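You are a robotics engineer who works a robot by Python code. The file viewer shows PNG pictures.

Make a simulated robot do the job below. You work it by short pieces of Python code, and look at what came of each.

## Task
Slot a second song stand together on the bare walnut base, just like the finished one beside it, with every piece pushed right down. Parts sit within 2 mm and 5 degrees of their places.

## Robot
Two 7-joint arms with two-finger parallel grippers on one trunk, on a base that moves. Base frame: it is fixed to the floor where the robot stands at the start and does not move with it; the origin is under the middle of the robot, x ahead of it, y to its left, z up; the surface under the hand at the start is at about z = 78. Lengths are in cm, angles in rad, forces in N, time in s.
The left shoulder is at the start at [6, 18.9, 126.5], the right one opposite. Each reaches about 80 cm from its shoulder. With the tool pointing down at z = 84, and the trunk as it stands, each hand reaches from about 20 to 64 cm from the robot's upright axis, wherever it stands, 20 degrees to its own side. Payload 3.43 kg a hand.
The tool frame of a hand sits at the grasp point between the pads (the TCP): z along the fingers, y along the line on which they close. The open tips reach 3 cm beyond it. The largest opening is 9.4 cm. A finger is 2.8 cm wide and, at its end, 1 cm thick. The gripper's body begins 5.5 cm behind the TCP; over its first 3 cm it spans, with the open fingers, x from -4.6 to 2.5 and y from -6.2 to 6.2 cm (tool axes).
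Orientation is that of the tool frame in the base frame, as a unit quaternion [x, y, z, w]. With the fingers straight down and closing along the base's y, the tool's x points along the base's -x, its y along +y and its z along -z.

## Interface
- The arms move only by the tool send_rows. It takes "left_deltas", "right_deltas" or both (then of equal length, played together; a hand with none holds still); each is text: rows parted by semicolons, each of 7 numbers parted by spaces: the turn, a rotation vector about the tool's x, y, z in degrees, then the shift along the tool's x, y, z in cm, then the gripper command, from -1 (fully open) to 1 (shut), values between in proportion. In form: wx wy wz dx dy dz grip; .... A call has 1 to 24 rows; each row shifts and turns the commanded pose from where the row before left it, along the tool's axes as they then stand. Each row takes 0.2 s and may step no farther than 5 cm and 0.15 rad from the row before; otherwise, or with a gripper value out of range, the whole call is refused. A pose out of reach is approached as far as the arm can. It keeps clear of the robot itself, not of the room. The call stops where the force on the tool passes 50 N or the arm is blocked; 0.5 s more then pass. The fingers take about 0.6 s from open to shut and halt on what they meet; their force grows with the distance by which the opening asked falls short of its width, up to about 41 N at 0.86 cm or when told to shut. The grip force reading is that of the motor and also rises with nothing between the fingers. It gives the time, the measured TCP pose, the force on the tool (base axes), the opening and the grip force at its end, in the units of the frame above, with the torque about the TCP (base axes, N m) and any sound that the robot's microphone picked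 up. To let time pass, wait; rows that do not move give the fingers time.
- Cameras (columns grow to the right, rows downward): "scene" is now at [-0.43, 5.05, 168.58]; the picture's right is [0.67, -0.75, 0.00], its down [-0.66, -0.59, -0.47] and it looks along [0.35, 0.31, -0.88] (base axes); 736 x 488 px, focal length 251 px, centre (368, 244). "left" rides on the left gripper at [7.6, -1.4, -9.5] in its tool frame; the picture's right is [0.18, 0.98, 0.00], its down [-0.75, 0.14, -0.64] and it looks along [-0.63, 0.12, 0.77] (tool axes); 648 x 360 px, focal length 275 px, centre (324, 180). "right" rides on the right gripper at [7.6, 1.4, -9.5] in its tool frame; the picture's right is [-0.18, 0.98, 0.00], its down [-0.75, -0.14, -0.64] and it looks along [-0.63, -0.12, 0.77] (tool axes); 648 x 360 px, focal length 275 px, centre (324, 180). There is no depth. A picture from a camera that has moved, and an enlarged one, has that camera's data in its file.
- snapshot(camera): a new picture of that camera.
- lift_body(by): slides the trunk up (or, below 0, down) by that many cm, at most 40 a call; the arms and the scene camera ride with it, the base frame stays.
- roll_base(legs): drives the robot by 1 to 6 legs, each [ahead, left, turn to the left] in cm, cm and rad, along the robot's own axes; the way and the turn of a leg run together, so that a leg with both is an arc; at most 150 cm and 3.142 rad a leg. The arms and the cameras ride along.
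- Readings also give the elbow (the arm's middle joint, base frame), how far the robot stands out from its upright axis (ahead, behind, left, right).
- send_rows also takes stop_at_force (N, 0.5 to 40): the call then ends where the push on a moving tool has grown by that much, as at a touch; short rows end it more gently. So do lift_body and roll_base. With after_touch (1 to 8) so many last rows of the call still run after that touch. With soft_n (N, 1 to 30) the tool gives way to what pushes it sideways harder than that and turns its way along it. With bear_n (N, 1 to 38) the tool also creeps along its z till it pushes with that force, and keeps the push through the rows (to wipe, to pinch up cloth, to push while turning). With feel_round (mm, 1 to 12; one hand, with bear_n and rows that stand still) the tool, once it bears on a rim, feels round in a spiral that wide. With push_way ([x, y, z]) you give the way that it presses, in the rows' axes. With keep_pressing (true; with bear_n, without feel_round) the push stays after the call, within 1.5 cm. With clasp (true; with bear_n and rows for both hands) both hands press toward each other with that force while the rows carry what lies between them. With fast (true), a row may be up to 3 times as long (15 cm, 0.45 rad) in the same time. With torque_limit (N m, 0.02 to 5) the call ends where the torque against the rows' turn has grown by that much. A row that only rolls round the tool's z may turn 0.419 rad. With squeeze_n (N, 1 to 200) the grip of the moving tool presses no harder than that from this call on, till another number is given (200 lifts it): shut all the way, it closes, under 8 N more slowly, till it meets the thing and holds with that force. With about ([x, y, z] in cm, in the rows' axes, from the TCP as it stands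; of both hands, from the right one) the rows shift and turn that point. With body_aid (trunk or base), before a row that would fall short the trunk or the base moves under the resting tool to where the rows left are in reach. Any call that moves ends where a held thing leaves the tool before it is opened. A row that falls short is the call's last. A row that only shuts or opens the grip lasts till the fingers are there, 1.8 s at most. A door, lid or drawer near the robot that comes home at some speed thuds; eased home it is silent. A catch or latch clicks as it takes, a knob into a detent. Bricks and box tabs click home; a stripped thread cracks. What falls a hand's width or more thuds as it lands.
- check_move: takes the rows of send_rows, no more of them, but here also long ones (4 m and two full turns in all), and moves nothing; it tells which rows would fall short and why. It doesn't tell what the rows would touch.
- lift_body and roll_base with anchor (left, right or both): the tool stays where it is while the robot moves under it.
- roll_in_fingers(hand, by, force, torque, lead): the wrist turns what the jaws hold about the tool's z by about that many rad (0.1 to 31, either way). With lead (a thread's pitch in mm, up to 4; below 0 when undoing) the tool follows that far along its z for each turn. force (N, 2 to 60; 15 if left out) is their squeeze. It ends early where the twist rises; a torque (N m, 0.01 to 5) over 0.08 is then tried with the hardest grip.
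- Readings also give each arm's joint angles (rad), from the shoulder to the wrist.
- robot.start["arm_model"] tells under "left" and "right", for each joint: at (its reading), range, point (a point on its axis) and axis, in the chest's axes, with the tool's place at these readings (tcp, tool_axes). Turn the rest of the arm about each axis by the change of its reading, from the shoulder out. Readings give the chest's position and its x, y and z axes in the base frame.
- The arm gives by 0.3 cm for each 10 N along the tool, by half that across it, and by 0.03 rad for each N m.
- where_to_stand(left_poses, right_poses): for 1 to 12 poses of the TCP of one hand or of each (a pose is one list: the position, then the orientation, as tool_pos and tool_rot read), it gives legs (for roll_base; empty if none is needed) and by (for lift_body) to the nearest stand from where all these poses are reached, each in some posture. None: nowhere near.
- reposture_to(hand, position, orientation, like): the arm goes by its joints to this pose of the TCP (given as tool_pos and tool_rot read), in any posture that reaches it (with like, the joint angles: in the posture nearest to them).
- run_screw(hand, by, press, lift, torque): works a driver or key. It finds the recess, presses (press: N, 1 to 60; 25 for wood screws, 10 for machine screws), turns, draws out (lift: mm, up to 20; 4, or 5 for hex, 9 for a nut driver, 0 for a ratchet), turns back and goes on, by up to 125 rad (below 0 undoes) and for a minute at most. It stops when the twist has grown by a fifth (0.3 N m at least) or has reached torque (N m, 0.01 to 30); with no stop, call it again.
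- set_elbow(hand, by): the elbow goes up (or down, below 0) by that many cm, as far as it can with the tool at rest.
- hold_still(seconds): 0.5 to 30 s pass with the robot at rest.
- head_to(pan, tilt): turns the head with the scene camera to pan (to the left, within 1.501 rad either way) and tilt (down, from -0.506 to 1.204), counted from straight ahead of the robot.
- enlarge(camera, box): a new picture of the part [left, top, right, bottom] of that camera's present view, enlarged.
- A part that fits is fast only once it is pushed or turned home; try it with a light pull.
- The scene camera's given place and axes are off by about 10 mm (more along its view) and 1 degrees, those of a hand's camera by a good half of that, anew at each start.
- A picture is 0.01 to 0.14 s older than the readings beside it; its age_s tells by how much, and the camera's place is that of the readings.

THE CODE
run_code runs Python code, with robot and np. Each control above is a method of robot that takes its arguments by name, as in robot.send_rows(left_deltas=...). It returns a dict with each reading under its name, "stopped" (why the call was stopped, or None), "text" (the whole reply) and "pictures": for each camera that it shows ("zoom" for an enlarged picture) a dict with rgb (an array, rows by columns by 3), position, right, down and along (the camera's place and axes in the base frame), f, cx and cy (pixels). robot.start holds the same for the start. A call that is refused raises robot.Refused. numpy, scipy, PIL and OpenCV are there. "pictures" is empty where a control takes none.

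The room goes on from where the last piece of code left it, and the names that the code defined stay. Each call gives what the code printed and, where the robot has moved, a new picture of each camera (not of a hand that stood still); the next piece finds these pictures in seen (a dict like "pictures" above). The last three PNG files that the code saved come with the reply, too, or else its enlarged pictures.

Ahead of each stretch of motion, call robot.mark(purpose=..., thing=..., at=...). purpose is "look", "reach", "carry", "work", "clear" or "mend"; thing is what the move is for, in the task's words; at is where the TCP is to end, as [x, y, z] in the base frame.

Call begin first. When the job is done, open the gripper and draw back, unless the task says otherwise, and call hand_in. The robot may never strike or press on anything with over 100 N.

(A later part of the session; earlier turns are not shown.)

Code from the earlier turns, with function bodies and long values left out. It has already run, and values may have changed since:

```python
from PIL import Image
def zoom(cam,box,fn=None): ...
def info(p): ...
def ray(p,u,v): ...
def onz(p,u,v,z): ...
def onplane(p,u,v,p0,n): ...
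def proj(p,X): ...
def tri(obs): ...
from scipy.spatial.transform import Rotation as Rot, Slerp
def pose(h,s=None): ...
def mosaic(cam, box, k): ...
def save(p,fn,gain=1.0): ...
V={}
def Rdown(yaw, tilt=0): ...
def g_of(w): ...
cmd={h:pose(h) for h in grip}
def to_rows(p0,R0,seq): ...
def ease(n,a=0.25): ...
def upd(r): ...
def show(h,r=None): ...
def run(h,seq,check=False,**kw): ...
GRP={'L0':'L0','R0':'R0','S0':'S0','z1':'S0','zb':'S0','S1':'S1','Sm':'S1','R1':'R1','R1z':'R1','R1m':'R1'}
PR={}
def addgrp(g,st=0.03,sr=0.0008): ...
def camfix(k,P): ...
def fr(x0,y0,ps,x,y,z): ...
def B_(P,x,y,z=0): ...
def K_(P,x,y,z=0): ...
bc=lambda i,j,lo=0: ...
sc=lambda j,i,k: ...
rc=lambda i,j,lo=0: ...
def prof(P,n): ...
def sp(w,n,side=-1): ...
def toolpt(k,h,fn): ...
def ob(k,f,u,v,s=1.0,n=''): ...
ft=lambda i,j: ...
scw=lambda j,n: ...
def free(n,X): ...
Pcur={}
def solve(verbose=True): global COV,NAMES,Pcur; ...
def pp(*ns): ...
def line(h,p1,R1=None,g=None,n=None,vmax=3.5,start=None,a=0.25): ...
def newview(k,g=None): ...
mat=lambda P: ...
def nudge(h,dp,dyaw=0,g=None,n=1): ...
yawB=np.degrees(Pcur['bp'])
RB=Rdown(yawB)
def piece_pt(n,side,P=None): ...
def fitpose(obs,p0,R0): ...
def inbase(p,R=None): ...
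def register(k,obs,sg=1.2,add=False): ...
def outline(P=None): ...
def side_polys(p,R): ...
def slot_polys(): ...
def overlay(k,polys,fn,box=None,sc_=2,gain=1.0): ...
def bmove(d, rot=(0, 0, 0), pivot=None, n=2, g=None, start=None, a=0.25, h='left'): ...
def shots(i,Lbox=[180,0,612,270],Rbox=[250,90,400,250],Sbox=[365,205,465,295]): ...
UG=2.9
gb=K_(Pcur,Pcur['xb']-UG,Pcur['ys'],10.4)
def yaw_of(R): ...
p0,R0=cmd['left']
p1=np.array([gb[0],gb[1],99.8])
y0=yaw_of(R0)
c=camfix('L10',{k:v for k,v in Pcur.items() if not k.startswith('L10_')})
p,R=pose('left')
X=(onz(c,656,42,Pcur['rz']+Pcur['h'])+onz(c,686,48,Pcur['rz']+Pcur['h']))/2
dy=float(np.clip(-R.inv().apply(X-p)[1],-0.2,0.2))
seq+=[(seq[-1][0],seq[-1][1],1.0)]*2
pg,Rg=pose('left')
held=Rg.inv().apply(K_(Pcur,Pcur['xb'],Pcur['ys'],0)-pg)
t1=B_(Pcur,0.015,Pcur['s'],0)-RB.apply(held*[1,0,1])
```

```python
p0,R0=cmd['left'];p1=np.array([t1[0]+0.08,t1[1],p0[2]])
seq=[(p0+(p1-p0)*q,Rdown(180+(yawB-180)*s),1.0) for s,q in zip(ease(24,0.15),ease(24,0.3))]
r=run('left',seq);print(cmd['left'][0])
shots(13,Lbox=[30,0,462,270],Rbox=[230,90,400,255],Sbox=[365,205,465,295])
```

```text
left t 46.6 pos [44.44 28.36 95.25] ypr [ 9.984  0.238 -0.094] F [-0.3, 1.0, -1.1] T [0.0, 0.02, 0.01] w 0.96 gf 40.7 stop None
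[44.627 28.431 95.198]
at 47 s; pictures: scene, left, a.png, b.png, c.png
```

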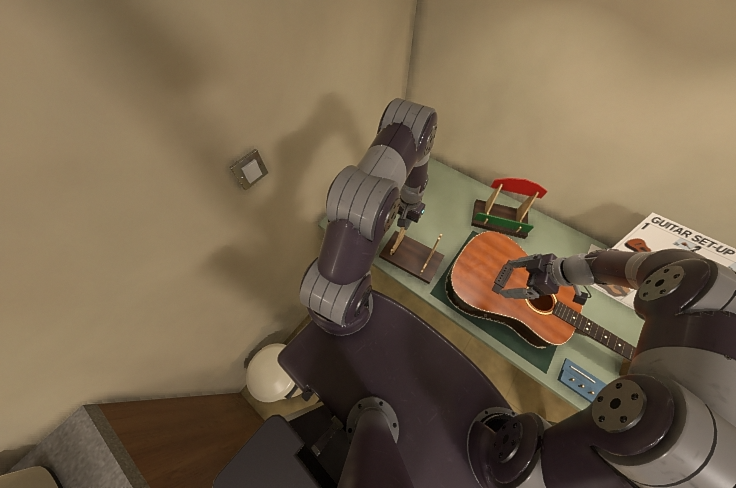

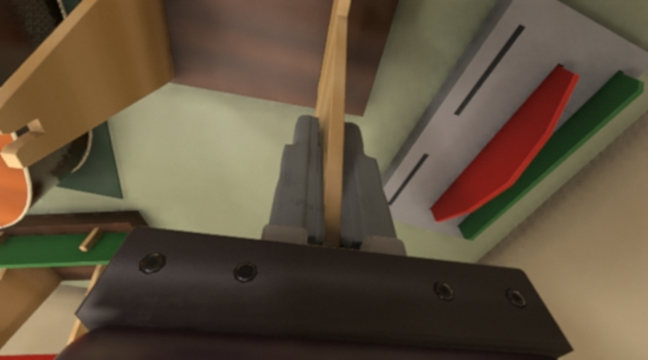

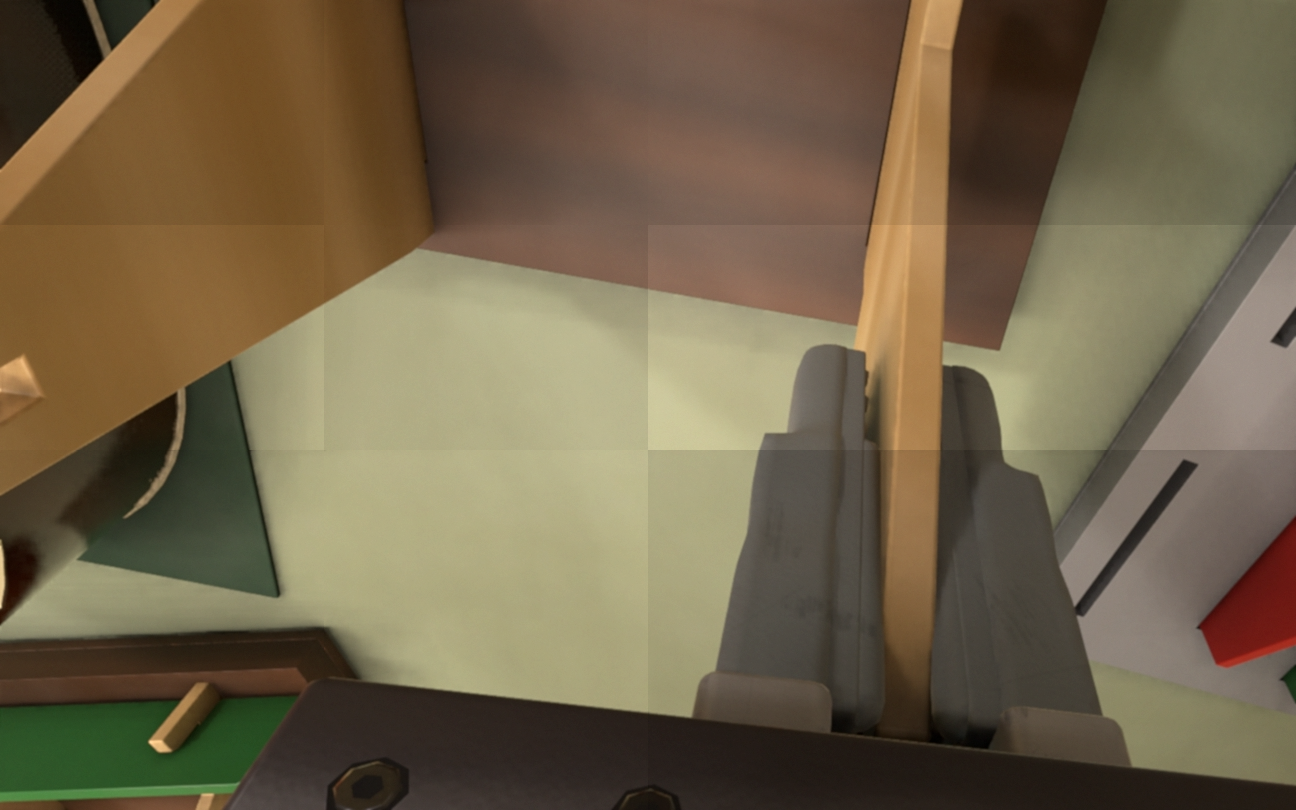

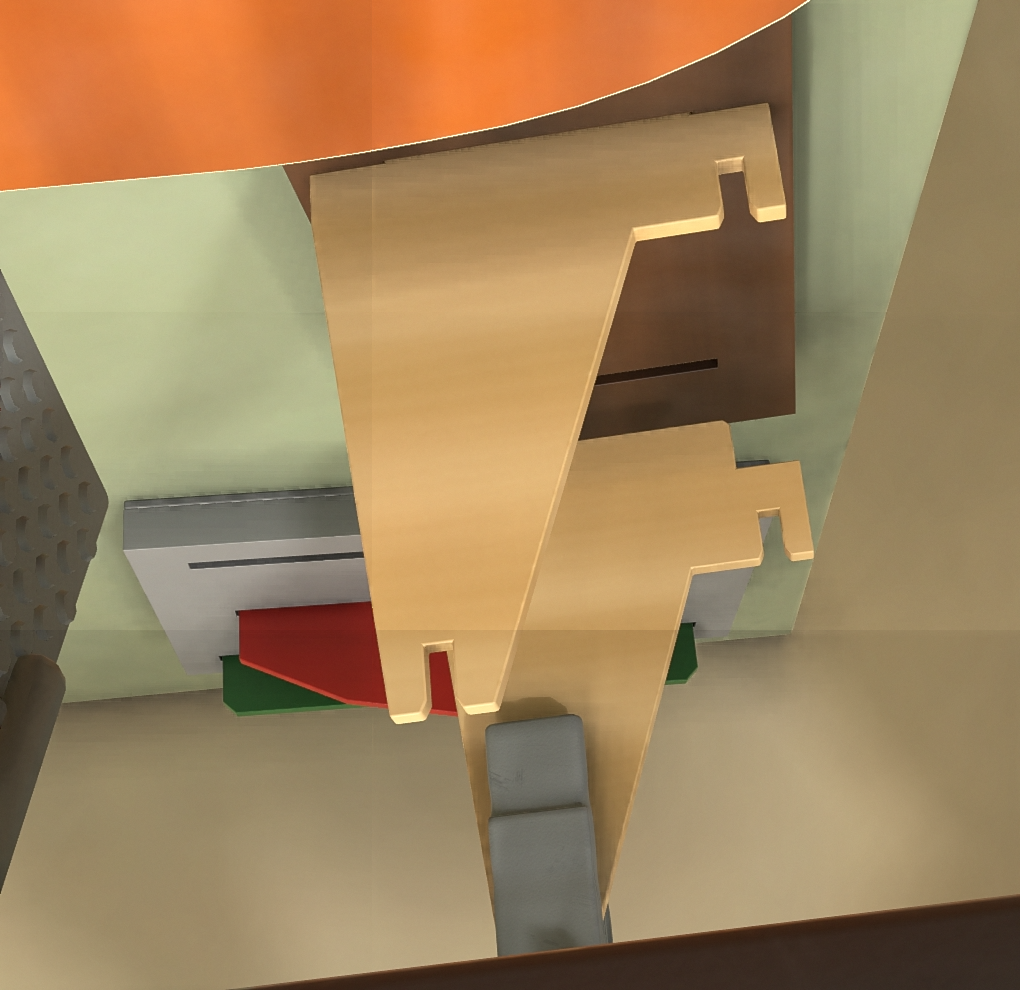

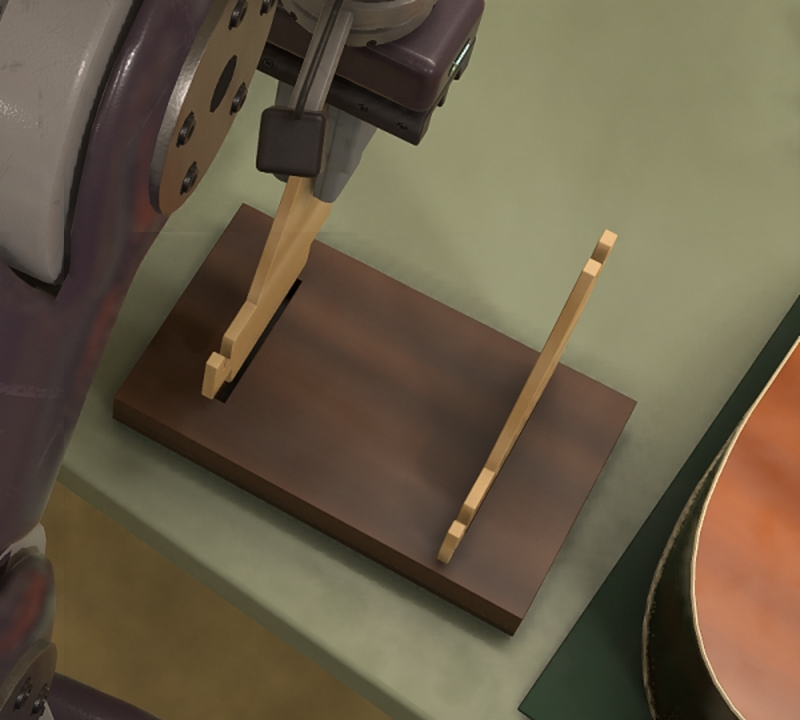

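```python
def seatpt(j,n,side):
    def f(P):
        u,z=prof(P,n);return B_(P,u+0.015,j*P['s']+side*P['th']/2,z)
    return f
register('L13',[(bc(1,1),1000,351),(sc(1,1,-1),865.5,246),(seatpt(-1,'P1',1),434,231)])
register('R13',[(bc(-1,1),795.5,413.5),(sc(1,-1,-1),717.5,358.5),(rc(1,-1),123,550),(rc(1,-1,1),124,501),(sc(-1,1,-1),384,161.5),(sc(-1,-1,-1),693,112.5)])
register('S13',[(bc(1,-1),637,403),(bc(-1,-1),522,620),(bc(1,1),243,203.5),(bc(-1,1),113,400),(sc(1,1,-1),302.5,281),(sc(1,-1,-1),224,403.5)])
o=[('R13',piece_pt(n,-1),u,v) for n,(u,v) in dict(P0=(799,461),P6=(691,568),P9=(814,551),Li=(757,511),Lo=(779,508)).items()]+[('R13',piece_pt((-4,0),-1),736,469)]
o+=[('L13',piece_pt('P6',-1),922,44),('L13',piece_pt('P6',1),952,49),('S13',piece_pt('P0',1),202,394),('S13',piece_pt('P0',-1),212,399),('S13',piece_pt('P6',1),248,301),('S13',piece_pt('P6',-1),258,306)]
p,R=pose('left')
pp13,Rp13=fitpose(o,B_(Pcur,0,6.5,4),Rot.from_euler('z',Pcur['bp']))
print('in base',inbase(pp13,Rp13));print('in tool',R.inv().apply(pp13-p),(Rot.from_quat([0,1,0,0])*R.inv()*Rp13).as_rotvec(degrees=True))
pk,Rk=p+R.apply(held*[1,0,1]),R*Rot.from_quat([0,1,0,0]);print('by kinematics',inbase(pk,Rk))
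pl=side_polys(pp13,Rp13)+slot_polys()
overlay('L13',pl,'a.png',(800,0,1040,400),3,1.5);overlay('R13',pl,'b.png',(440,340,840,900),2);overlay('S13',pl,'c.png',(170,170,370,420),4)
```

```text
L13 shift [-0.025  0.001  0.039 -0.    -0.    -0.   ] rms 0.8056137683768391
R13 shift [-0.102  0.042  0.029 -0.001 -0.002 -0.002] rms 0.711947049909476
S13 shift [ 0.007 -0.011  0.014  0.     0.    -0.   ] rms 0.8515482139479629
rms 0.9349942366442645 max 2.699128961046341
in base (array([-0.128,  6.408,  4.163]), array([ 0.17 , -0.063,  0.849]))
in tool [ 2.965 -0.019 10.374] [ 0.262 -0.302  0.815]
by kinematics (array([-0.146,  6.427,  4.094]), array([-0.094,  0.238,  0.034]))
at 47 s; pictures: a.png, b.png, c.png
```

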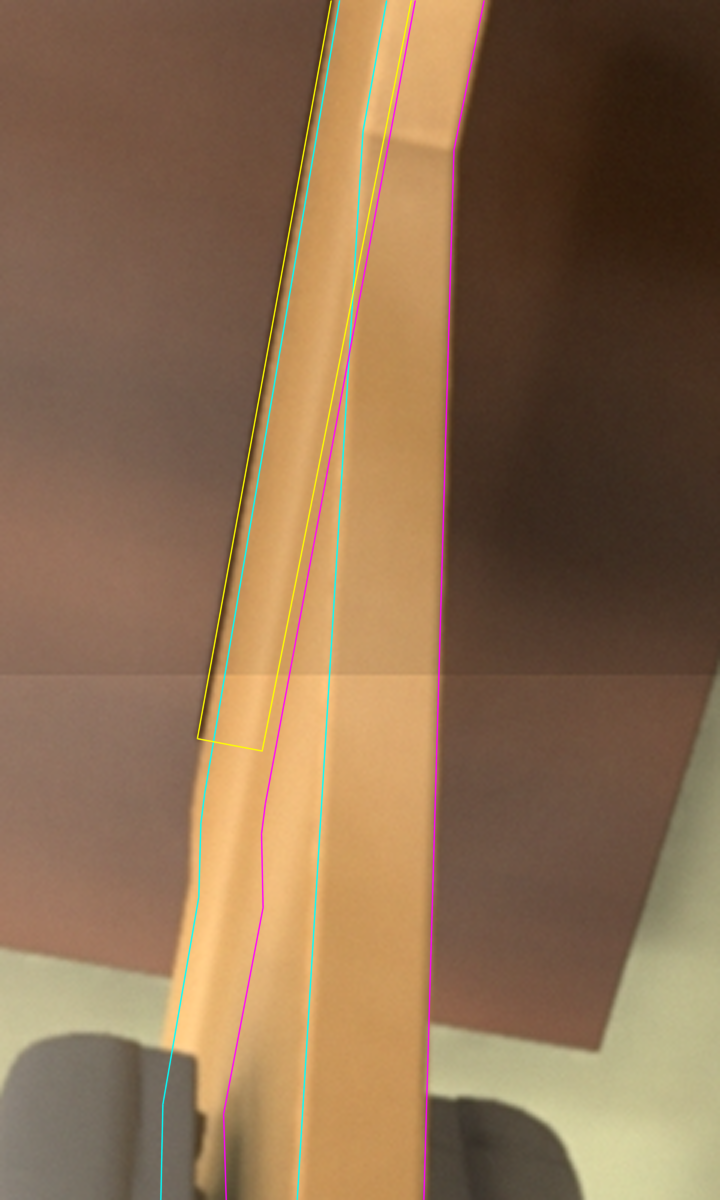

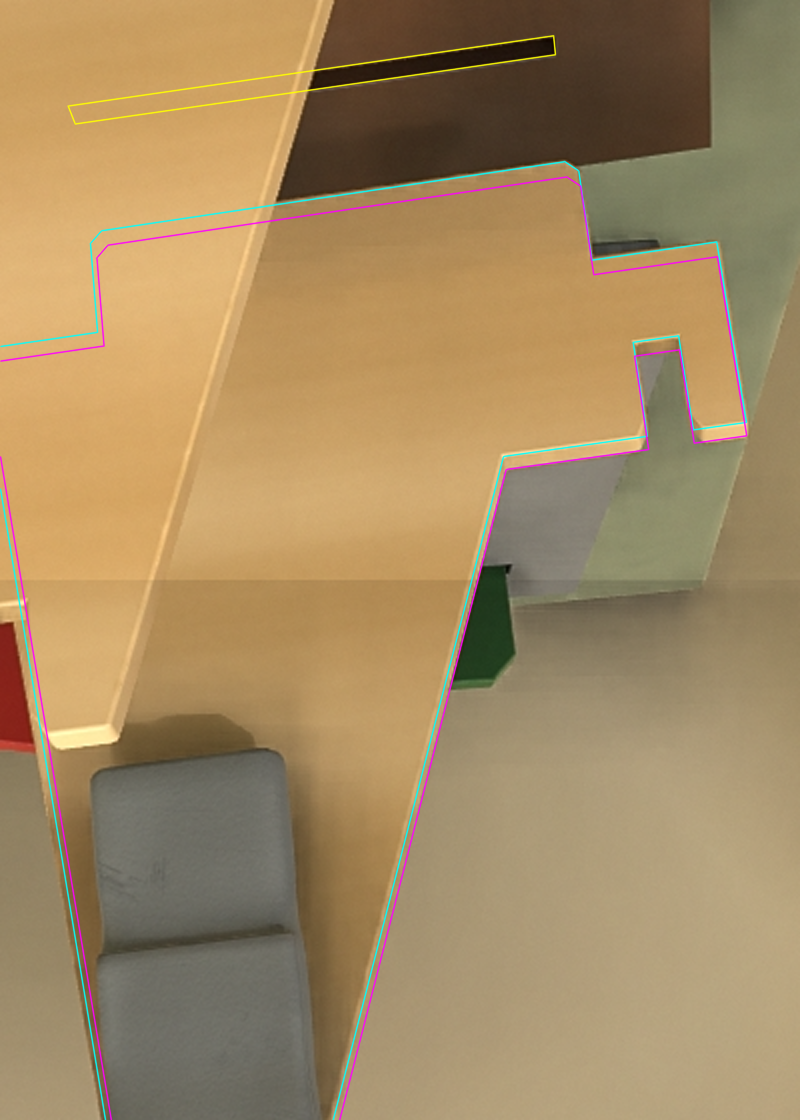

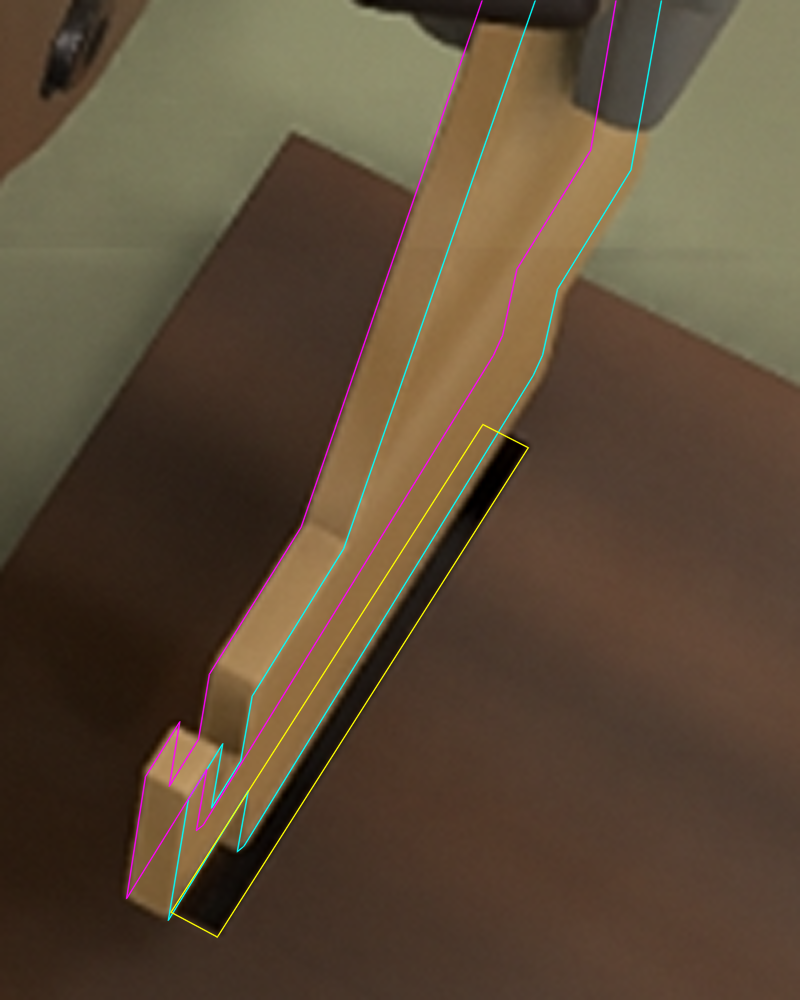

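```python
p,R=pose('left')
tipT=R.inv().apply(B_(Pcur,-0.13,6.385,4.14-1.8)-p);yoff=0.2
def tip_now():
    p,R=pose('left');return inbase(p+R.apply(tipT)),yaw_of(R)+yoff-yawB,p+R.apply(tipT)
q,ye,pv=tip_now();print(q,ye)
r=run('left',bmove([0.12,0.11,-1.9],(0,0,-0.15),pivot=pv,n=4))
q,ye,pv=tip_now();print(q,ye)
seq=bmove([0.8*(0.015-q[0]),0.8*(Pcur['s']-q[1]),-0.2],(0,0,-0.7*ye),pivot=pv,n=2,a=0)
seq+=bmove([0,0,-1.0],n=7,start=seq[-1][:2],a=0)
r=run('left',seq,stop_at_force=3);print(tip_now()[:2])
shots(14,Lbox=[180,0,612,270],Rbox=[230,90,400,255],Sbox=[365,205,465,295])
```

```text
[-0.13   6.385  2.34 ] 0.23387676256850476
left t 47.7 pos [44.49 28.38 93.32] ypr [ 9.518  0.352 -0.086] F [-0.2, -0.5, -1.2] T [-0.02, -0.04, -0.03] w 0.96 gf 41.3 stop None
[-0.102  6.423  0.416] -0.23258125208644564
left t 49.4 pos [44.82 28.55 93.16] ypr [ 9.518  0.352 -0.086] F [-0.4, -0.3, 0.3] T [-0.02, -0.04, 0.01] w 0.96 gf 40.7 stop stopped in row 6 (left hand): the force on the tool changed by as much as was asked; the commanded pose now lies on the row's line, as far along as the tool got
(array([0.253, 6.533, 0.256]), np.float64(-0.23258125208644564))
at 49 s; pictures: scene, left, a.png, b.png, c.png
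```

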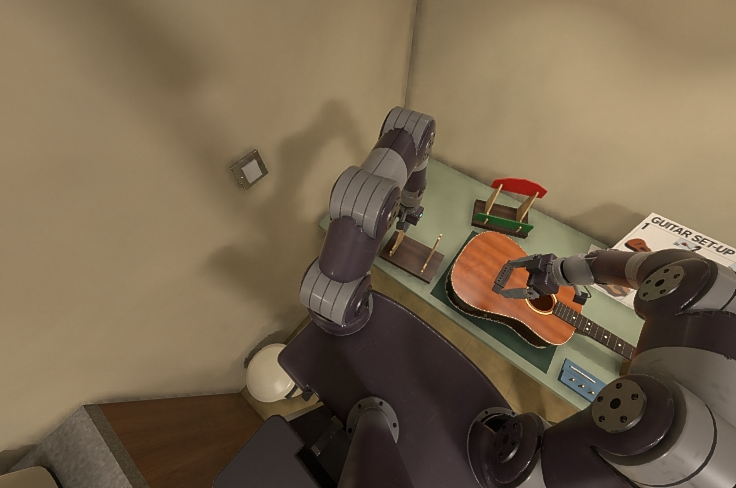

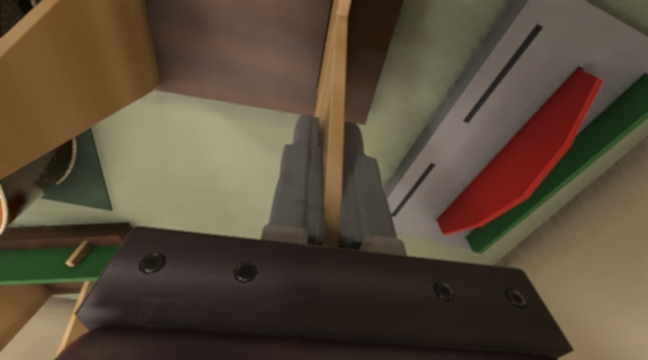

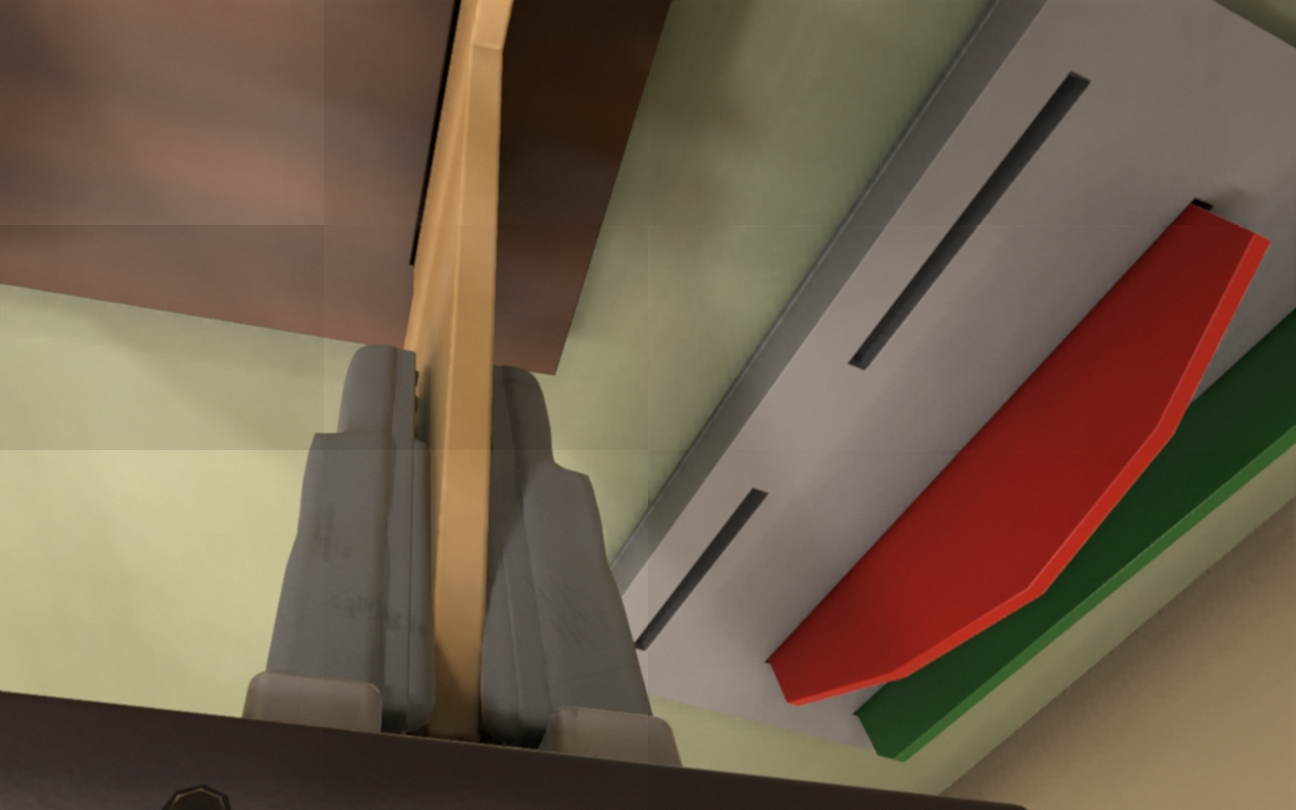

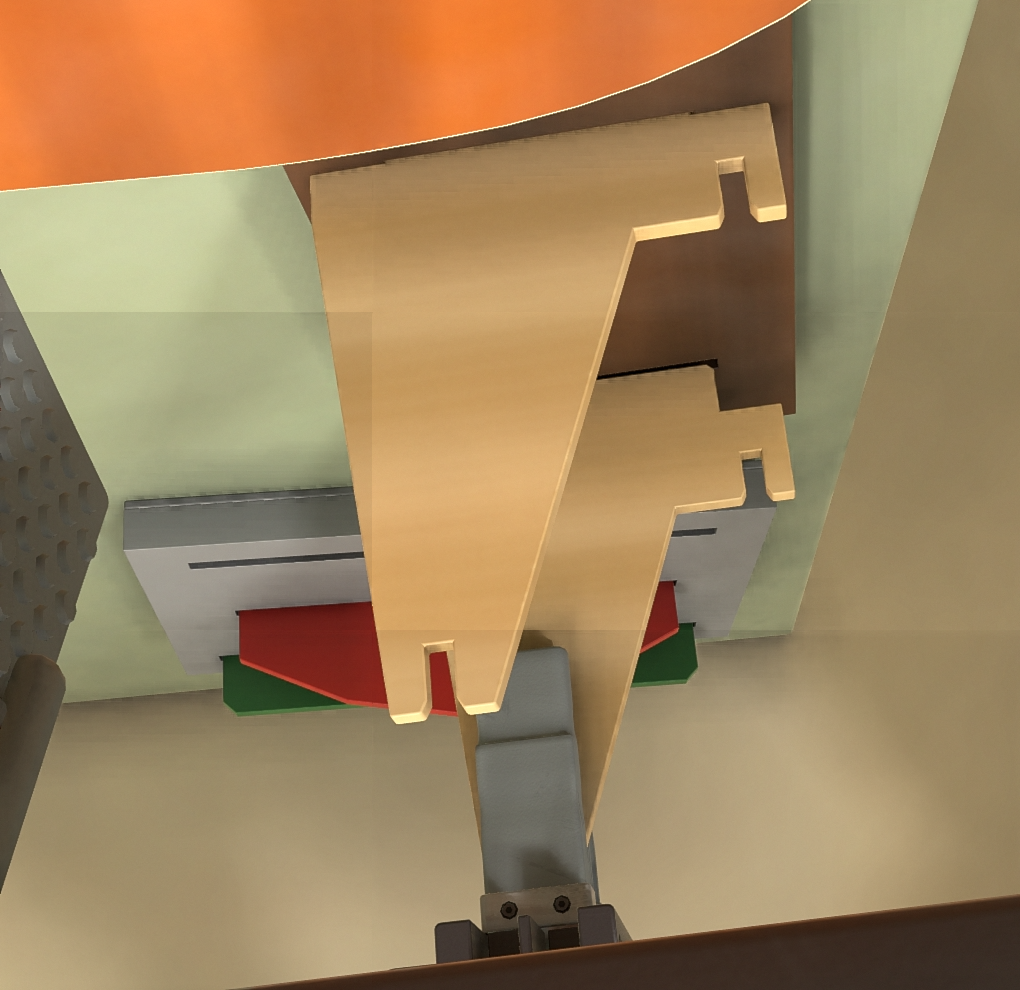

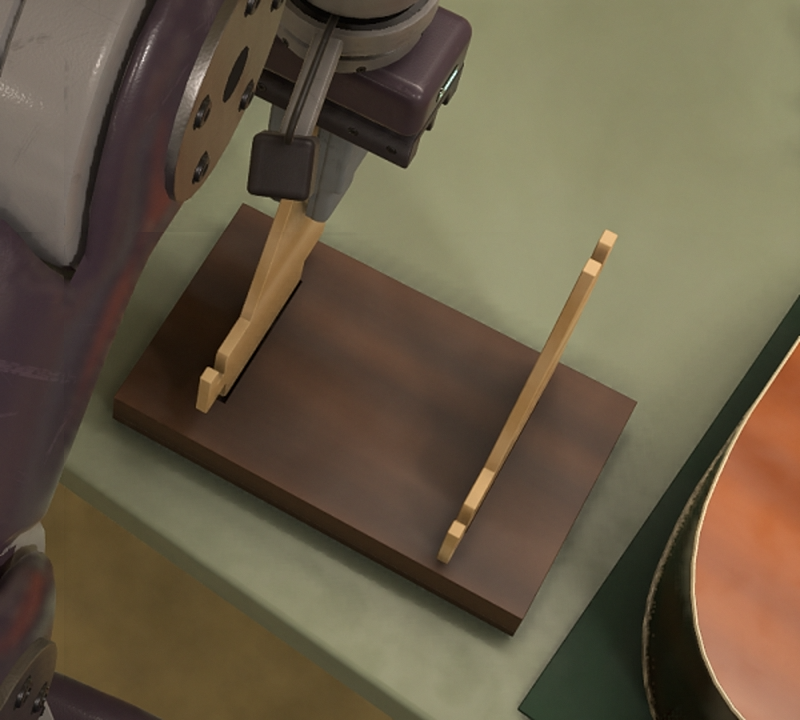

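```python
from scipy.ndimage import map_coordinates, gaussian_filter1d
def profile_across(k,A,Bp,t0,t1,half=12,nsamp=25):
    # mean colour profile across the projected 3D line A-B between fractions t0..t1
    c=camfix(k,Pcur);ts=np.linspace(t0,t1,nsamp);q=proj(c,A+np.outer(ts,Bp-A))
    d=q[-1]-q[0];d/=np.linalg.norm(d);n=np.array([-d[1],d[0]]);s=np.arange(-half,half+0.01,0.25)
    pts=q[:,None,:]+s[None,:,None]*n-0.5
    im=V[k]['rgb'].astype(float)
    pr=np.stack([map_coordinates(im[...,i],[pts[...,1],pts[...,0]],order=1).mean(0) for i in range(3)],-1)
    return s,pr,q[nsamp//2],n,c
def edges_across(k,A,Bp,t0,t1,dirw,half=12,thr=4):
    s,pr,q,n,c=profile_across(k,A,Bp,t0,t1,half)
    g=np.linalg.norm(gaussian_filter1d(pr,2,axis=0,order=1),axis=1)*4;sg=gaussian_filter1d(pr.sum(1),2,order=1)
    M=A+(Bp-A)*(t0+t1)/2;k_=np.dot(proj(c,M+0.1*dirw)-proj(c,M),n)/0.1
    return sorted([(round(s[i]/k_,3),int(g[i]*np.sign(sg[i]*k_))) for i in range(1,len(s)-1) if g[i]>g[i-1] and g[i]>=g[i+1] and g[i]>thr])
ex=B_(Pcur,1,0)-B_(Pcur,0,0);ey=B_(Pcur,0,1)-B_(Pcur,0,0);ez=np.array([0,0,1.])
A,Bp=sc(1,-1,-1)(Pcur),sc(1,1,-1)(Pcur)
for k,rs in {'L14':[(0.25,0.45),(0.7,0.92)],'S14':[(0.15,0.4),(0.65,0.9)],'R14':[(0.08,0.25),(0.28,0.45)],'L13':[(0.25,0.45),(0.7,0.92)]}.items():
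    for t0,t1 in rs: print(k,t0,edges_across(k,A,Bp,t0,t1,ey))
A,Bp=sc(-1,-1,-1)(Pcur),sc(-1,1,-1)(Pcur)
for k in ['L6','L7']:
    for t0,t1 in [(0.25,0.45),(0.7,0.92)]: print(k,t0,edges_across(k,A,Bp,t0,t1,ey,half=16))
zoom('right',[325,142,365,164],'a.png');zoom('scene',[385,235,412,260],'b.png')
print(r['text'])
```

```text
L14 0.25 [(np.float64(-0.099), -21), (np.float64(0.047), 48)]
L14 0.7 [(np.float64(-0.098), -26), (np.float64(0.033), 46), (np.float64(0.196), 4), (np.float64(0.281), 4)]
S14 0.15 [(np.float64(-0.012), -33), (np.float64(0.15), 68), (np.float64(0.35), 4)]
S14 0.65 [(np.float64(-0.013), -36), (np.float64(0.14), 65), (np.float64(0.343), 4)]
R14 0.08 [(np.float64(-0.119), -47), (np.float64(0.153), 85)]
R14 0.28 [(np.float64(-0.119), -51), (np.float64(0.137), 86), (np.float64(0.29), -4)]
L13 0.25 [(np.float64(-0.032), -12), (np.float64(0.032), 40)]
L13 0.7 [(np.float64(-0.021), -22), (np.float64(0.05), 41)]
L6 0.25 [(np.float64(-0.0), -24), (np.float64(0.199), 48)]
L6 0.7 [(np.float64(-0.022), -26), (np.float64(0.257), 42)]
L7 0.25 [(np.float64(-0.0), -9), (np.float64(0.063), 26), (np.float64(0.323), 12)]
L7 0.7 [(np.float64(-0.0), -12), (np.float64(0.07), 31), (np.float64(0.295), 7)]
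clock: 49.4
left_tool_pos: [44.82, 28.55, 93.16]
left_tool_rot: [-0.083, 0.997, -0.001, -0.003]
left_ft_force: [-0.4, -0.3, 0.3]
left_torque: [-0.02, -0.04, 0.01]
left_grip_width: 0.96
left_gripper_force: 40.7
left_joint angles: [0.244, 0.796, 0.527, 1.482, 0.0, 0.337, -0.079]
left_elbow: [32.72, 25.48, 138.11]
right_tool_pos: [45.9, -9.14, 102.0]
right_tool_rot: [0.755, -0.613, -0.181, -0.146]
right_ft_force: [0.2, 0.2, 0.7]
right_torque: [0.01, 0.04, -0.01]
right_grip_width: 9.4
right_gripper_force: 0.1
right_joint angles: [-0.016, 0.454, 0.909, 1.169, 0.656, 0.82, -2.267]
right_elbow: [29.09, -18.64, 140.43]
left joints allow a turn about the tool's z of: [2.793, -2.967]
trunk travel left (down, up): [-83.7, 15.3]
robot x, y, heading: [0.43, 0.21, -0.001]
stands out: [53.2, 26.4, 33.7, 26.2]
chest position: [0.21, 0.06, 126.52]
chest axes: [[1.0, 0.0, -0.0021], [0.0, 1.0, -0.0004], [0.0021, 0.0004, 1.0]]
head pan, tilt: [0.728, 1.075]
stopped in row 6 (left hand): the force on the tool changed by as much as was asked; the commanded pose now lies on the row's line, as far along as the tool got
at 49 s; pictures: a.png, b.png
```

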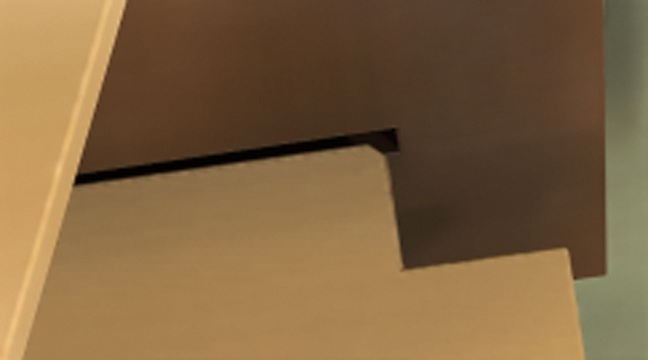

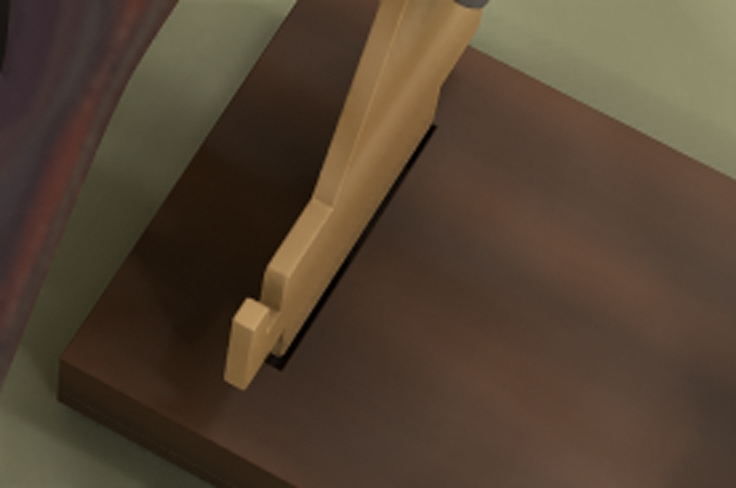

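```python
seq=bmove([-0.09,-0.11,0.03],n=2,a=0)
seq+=bmove([0,0,-1.0],n=7,start=seq[-1][:2],a=0.2)
r=run('left',seq,stop_at_force=4);print(tip_now()[:2])
if not r['stopped']:
    robot.mark(purpose='work',thing='second wooden side piece',at=t1.round(1).tolist())
    r=run('left',bmove([0,0,-1.65],n=8,a=0),stop_at_force=24);print(tip_now()[:2])
shots(15,Lbox=[180,0,612,270],Rbox=[230,90,400,255],Sbox=[365,205,465,295])
```

```text
left t 51.4 pos [44.56 28.38 92.05] ypr [9.518 0.342 0.029] F [-0.8, 0.6, -1.3] T [0.02, -0.01, -0.01] w 0.96 gf 41.1 stop None
(array([-0.031,  6.435, -0.855]), np.float64(-0.23223304522637633))
Traceback (most recent call last):
  File "code28", line 6, in <module>
    robot.mark(purpose='work',thing='second wooden side piece',at=t1.round(1).tolist())
                                                                  ^^^^^^^^
AttributeError: 'float' object has no attribute 'round'
at 51 s; pictures: scene, left
```

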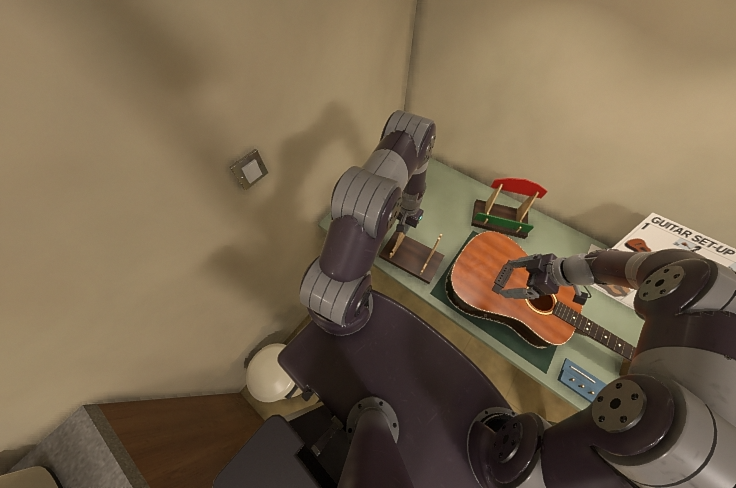

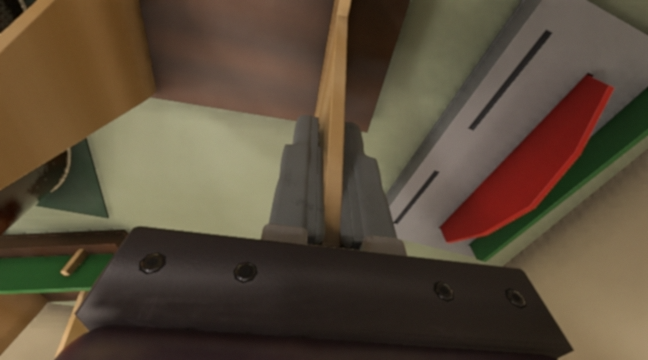

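```python
robot.mark(purpose='work',thing='second wooden side piece',at=[44.6,28.4,91.1])
r=run('left',bmove([0,0,-1.7],n=8,a=0),stop_at_force=25);print(tip_now()[:2])
shots(15,Lbox=[180,0,648,270],Rbox=[230,90,400,255],Sbox=[365,205,465,295])
```

```text
left t 53.2 pos [44.59 28.41 91.26] ypr [ 9.641 -0.019  0.228] F [-1.4, -1.0, 23.1] T [-0.01, 0.25, -0.02] w 0.96 gf 41.1 stop None
(array([ 0.081,  6.495, -1.664]), np.float64(-0.1085958400800493))
at 53 s; pictures: scene, left, a.png, b.png, c.png
```

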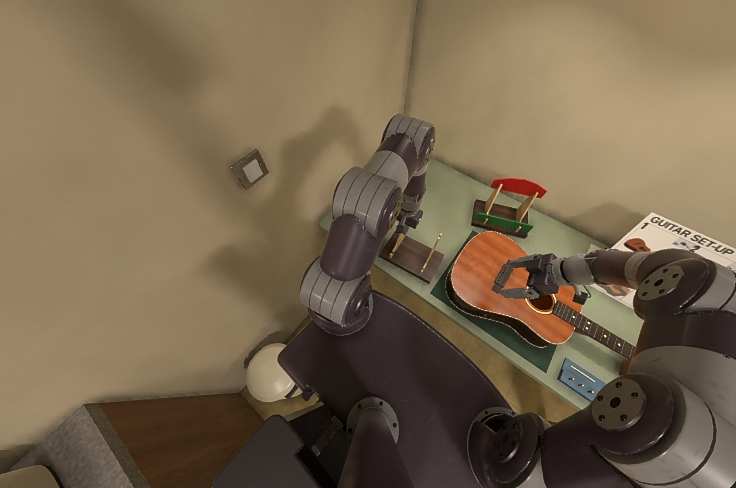

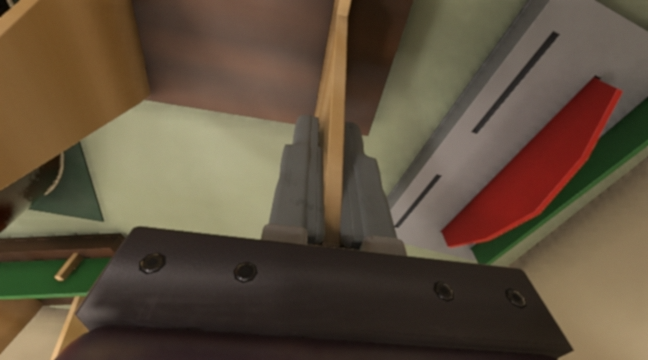

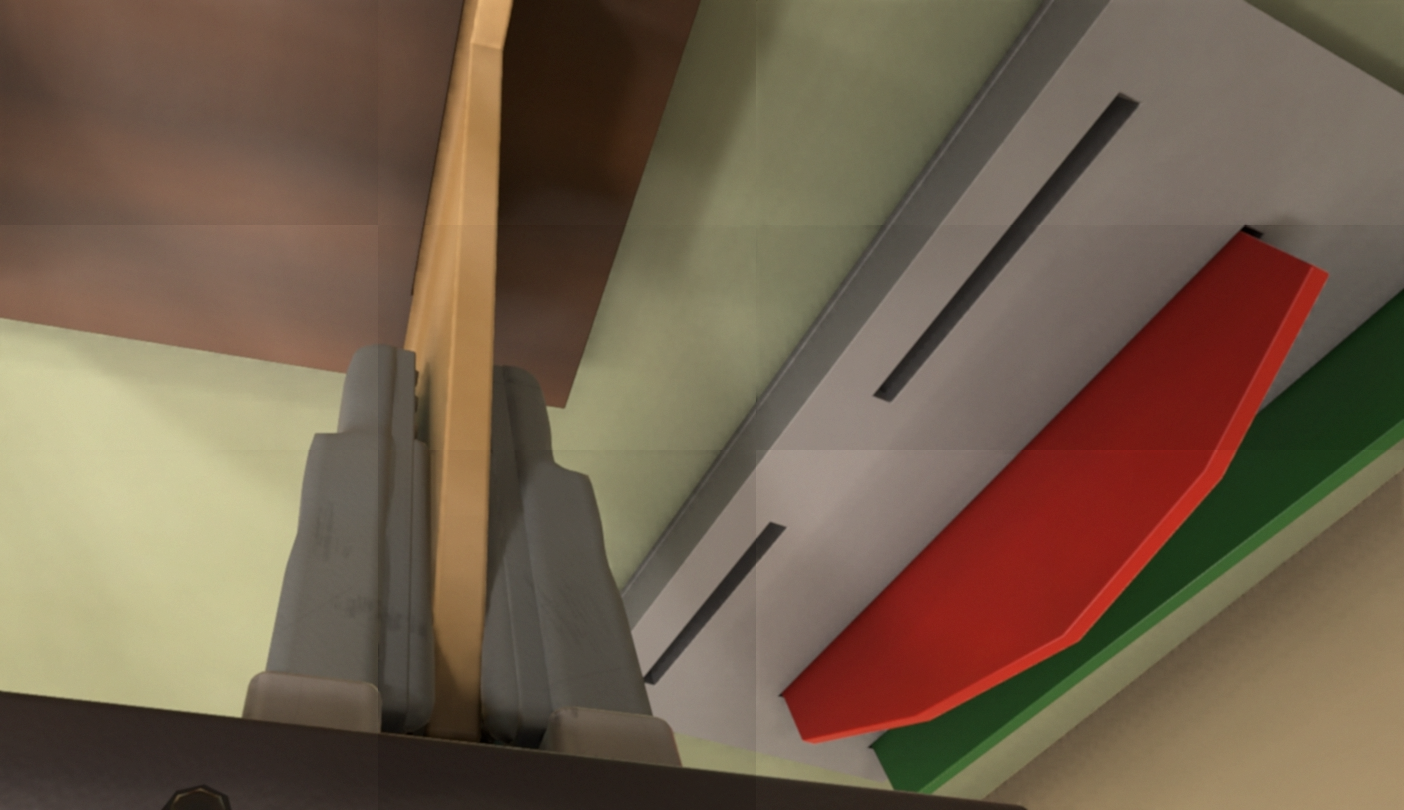

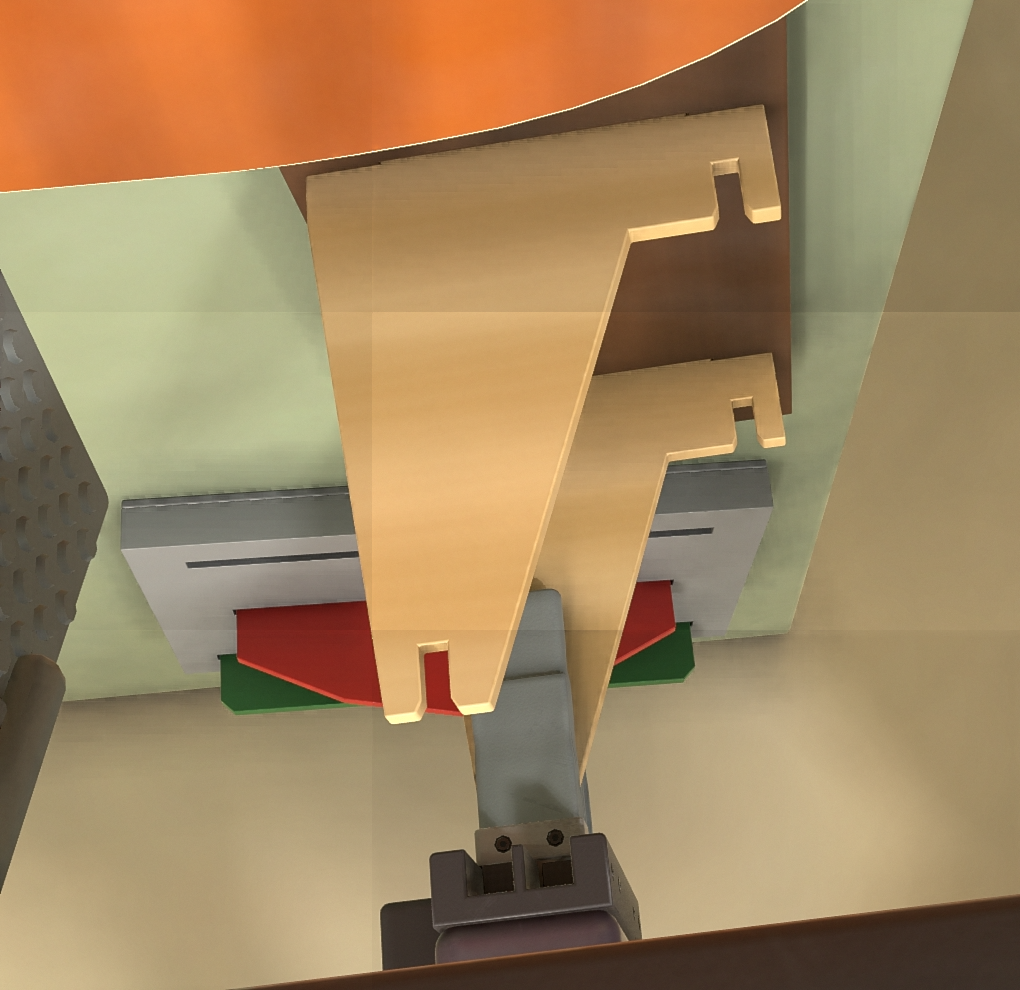

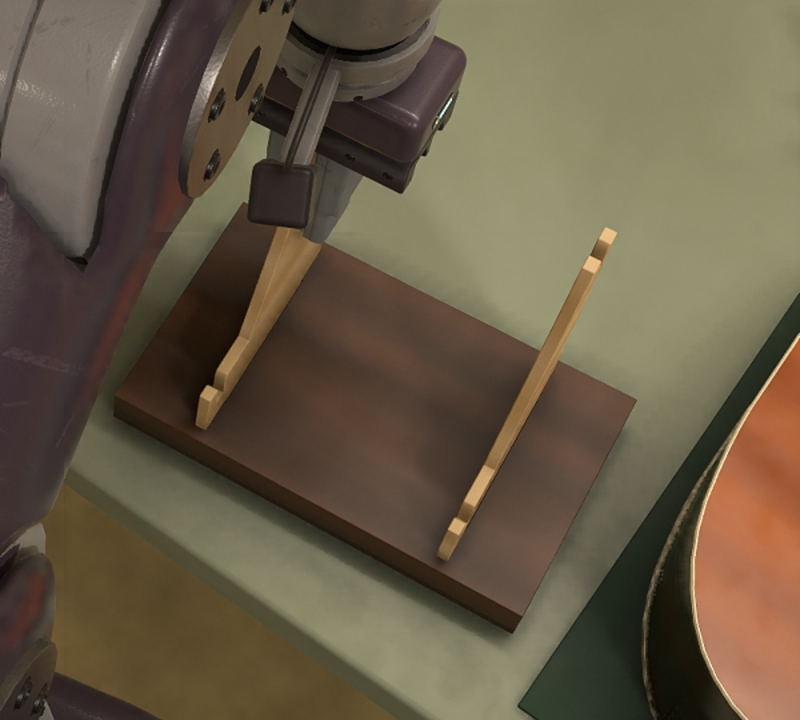

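```python
newview('L14')
for f,u,v in [(bc(1,1),555,375.5),(sc(1,1,-1),409.5,264.5)]: ob('L14',f,u,v,1.2)
for f,u,v in [(bc(-1,1),795.5,413.5),(sc(1,-1,-1),717.5,358.5),(rc(1,-1),123,550),(rc(1,-1,1),124,501),(sc(-1,1,-1),384,161.5),(sc(-1,-1,-1),693,112.5)]: ob('R13',f,u,v,1.2)
for g in set(GRP.values()): addgrp(g,0.06,0.001)
PR.update(rdx=(0,1),rdy=(0,1),rdL=(10,2),rdq=(5,1),rde=(2,2),rdh=(4,2),rdc=(5,2),rdl=(0,0.02),rdw=(0,0.004),gx=(0,1),gy=(5.4,1),gL=(11,2),gh=(3,2),gc=(0.6,0.3),gl=(0,0.02),gw=(0,0.004),
 mx=(76,5),my=(7,5),mp=(-0.2,1),mrz=(13,3),mgz=(2,3),mrb=(12,2),mgb=(0.1,1))
def rprof(P,n,s): return {'foot':(s*P['rdL'],0),'end':(s*P['rdL'],P['rde']),'q':(s*P['rdq'],P['rdh']),'c':(0,P['rdc'])}[n]
def gprof(P,n,s): return {'foot':(s*P['gL'],0),'cs':(s*P['gL'],P['gh']-P['gc']),'ct':(s*(P['gL']-P['gc']),P['gh'])}[n]
def rk(n,s,side=-1):
    def f(P):
        u,z=rprof(P,n,s);return K_(P,P['rdx']+u,P['rdy']+side*P['th']/2+z*P['rdl']+u*P['rdw'],z)
    return f
def gk(n,s,side=-1):
    def f(P):
        u,z=gprof(P,n,s);return K_(P,P['gx']+u,P['gy']+side*P['th']/2+z*P['gl']+u*P['gw'],z)
    return f
for k,L in {'L14':[(rk('foot',-1),1192,205),(rk('end',-1),1254,232),(rk('q',-1),1157,425),(rk('c',0),1030,587),(rk('q',1),896,672),(rk('end',1),787,702),(rk('foot',1),769,663),(rk('end',-1,1),1270,241),(rk('q',-1,1),1174,433),(rk('c',0,1),1045,594),(gk('foot',1),858,716),(gk('cs',1),877,753)],
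 'R13':[(rk('foot',1),239,612),(rk('end',1),239,660),(rk('q',1),349,700),(gk('foot',1),223,658),(gk('cs',1),223,701),(gk('ct',1),237,712),(gk('foot',-1),692,624),(gk('cs',-1),697,667),(gk('ct',-1),686,680)],
 'R6':[(rk('foot',-1),553,581),(rk('end',-1),558,626),(gk('cs',-1),577,666)],
 'L3':[(rk('end',-1,1),356,290),(rk('end',-1),381,293),(rk('foot',-1),399,262),(gk('ct',-1,1),89,293),(gk('ct',-1),110,297),(gk('cs',-1),132,312),(gk('foot',-1),170,279)],
 'L0':[(rk('end',-1),1014,337),(rk('end',-1,1),1028,339),(rk('end',1),940,644),(rk('end',1,1),950,646),(gk('ct',1),1031,675),(gk('ct',1,1),1041,677)]}.items():
    for f,u,v in L: ob(k,f,u,v,1.5,'rg')
def M_(P,x,y,z): return fr(P['mx'],P['my'],P['mp'],x,y,P['bz']+z)
def mr(n,s):
    def f(P):
        u,z=rprof(P,n if n!='bot' else 'foot',s);return M_(P,P['un']-P['th']/2,u,P['mrb'] if n=='bot' else z+P['mrz'])
    return f
def mg(n,s):
    def f(P):
        u,z=gprof(P,n if n!='bot' else 'foot',s);return M_(P,P['ul']-P['th']/2,u,P['mgb'] if n=='bot' else z+P['mgz'])
    return f
mb=lambda i,j:(lambda P:M_(P,i*P['ba'],j*P['bb'],0))
for f,u,v in [(mb(1,1),134,190),(mb(1,-1),497,273),(mb(-1,-1),494,448),(mb(-1,1),111,356),(mr('bot',1),232,107),(mr('bot',-1),586,186),(mr('end',1),262,58),(mr('end',-1),630,139),(mr('c',0),475,56),(mg('bot',1),114,333),(mg('bot',-1),495,425),(mg('cs',-1),535,386),(mg('cs',1),139,294)]: ob('Sm',f,u,v,1.5,'model')
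for f,u,v in [(mb(1,1),272,468),(mg('bot',1),535,361),(mg('cs',1),502,484)]: ob('R1m',f,u,v,2,'model')
for f,u,v in [(mr('bot',1),142,805),(mr('end',1),87,962)]: ob('R1m',f,u,v,2,'model')
PR['mx']=(81,5);PR['my']=(4,5);PR['mp']=(0.4,1)
import time;t_=time.time();solve();print(time.time()-t_)
pp('bx','by','bp','bz','s','sx0','sx1','sw','rx','ry','rp','rz','th','tz','H','un','hn','nw','h','ul','hl2',*'rdx rdy rdL rdq rde rdh rdc rdl rdw gx gy gL gh gc gl gw mx my mp mrz mgz mrb mgb'.split())
```

```text
cost 205.12083798886195 n 484
  big S1  (101, 647) [-1.274  2.791]
  big L2  (637, 274) [2.612 2.858]
  big L3 rg (110, 297) [4.659 0.823]
5.431785821914673
bx 42.690±0.024; by 21.469±0.022; bp 0.173±0.001; bz 80.633±0.087; s 6.497±0.010; sx0 -4.041±0.014; sx1 4.042±0.014; sw 0.651±0.013; rx 46.523±0.030; ry 47.431±0.034; rp -0.001±0.001; rz 80.317±0.091; th 0.547±0.013; tz 78.208±0.092; H 14.893±0.028; un 3.412±0.022; hn 13.311±0.029; nw 0.713±0.025; h 3.105±0.022; ul -4.806±0.023; hl2 1.505±0.025; rdx -0.015±0.023; rdy 0.043±0.034; rdL 9.471±0.020; rdq 5.001±0.027; rde 2.103±0.032; rdh 4.292±0.045; rdc 5.328±0.055; rdl 0.013±0.011; rdw 0.000±0.002; gx 0.012±0.027; gy 5.574±0.040; gL 10.973±0.025; gh 2.723±0.045; gc 0.628±0.033; gl -0.001±0.014; gw -0.003±0.002; mx 82.160±0.083; my 3.951±0.075; mp 0.418±0.003; mrz 13.714±0.057; mgz 2.181±0.071; mrb 11.888±0.053; mgb 0.281±0.072
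at 53 s; pictures: none, as the robot has not moved
```

```python
def intool(k,h,u,v,axis,val):
    p,R=pose(h,V[k]['state']);n=np.eye(3)[axis]
    c=camfix(k,{a:b for a,b in Pcur.items() if not a.startswith(GRP.get(k,'zz')+'_')})
    return R.inv().apply(onplane(c,u,v,p+R.apply(n*val),R.apply(n))-p)
for u,v in [(751,380),(768,467),(757,474),(822,750),(497,424),(505,440)]: print(intool('L2','left',u,v,0,1.37))
zoom('right',[405,85,530,235],'a.png');zoom('right',[140,120,270,270],'b.png');zoom('scene',[495,245,555,305],'c.png')
```

```text
[1.37  2.103 3.014]
[1.37  1.992 0.375]
[1.37  1.79  0.145]
[ 1.37   1.768 -4.627]
[ 1.37  -1.989  0.394]
[ 1.37  -1.841  0.023]
at 53 s; pictures: a.png, b.png, c.png
```

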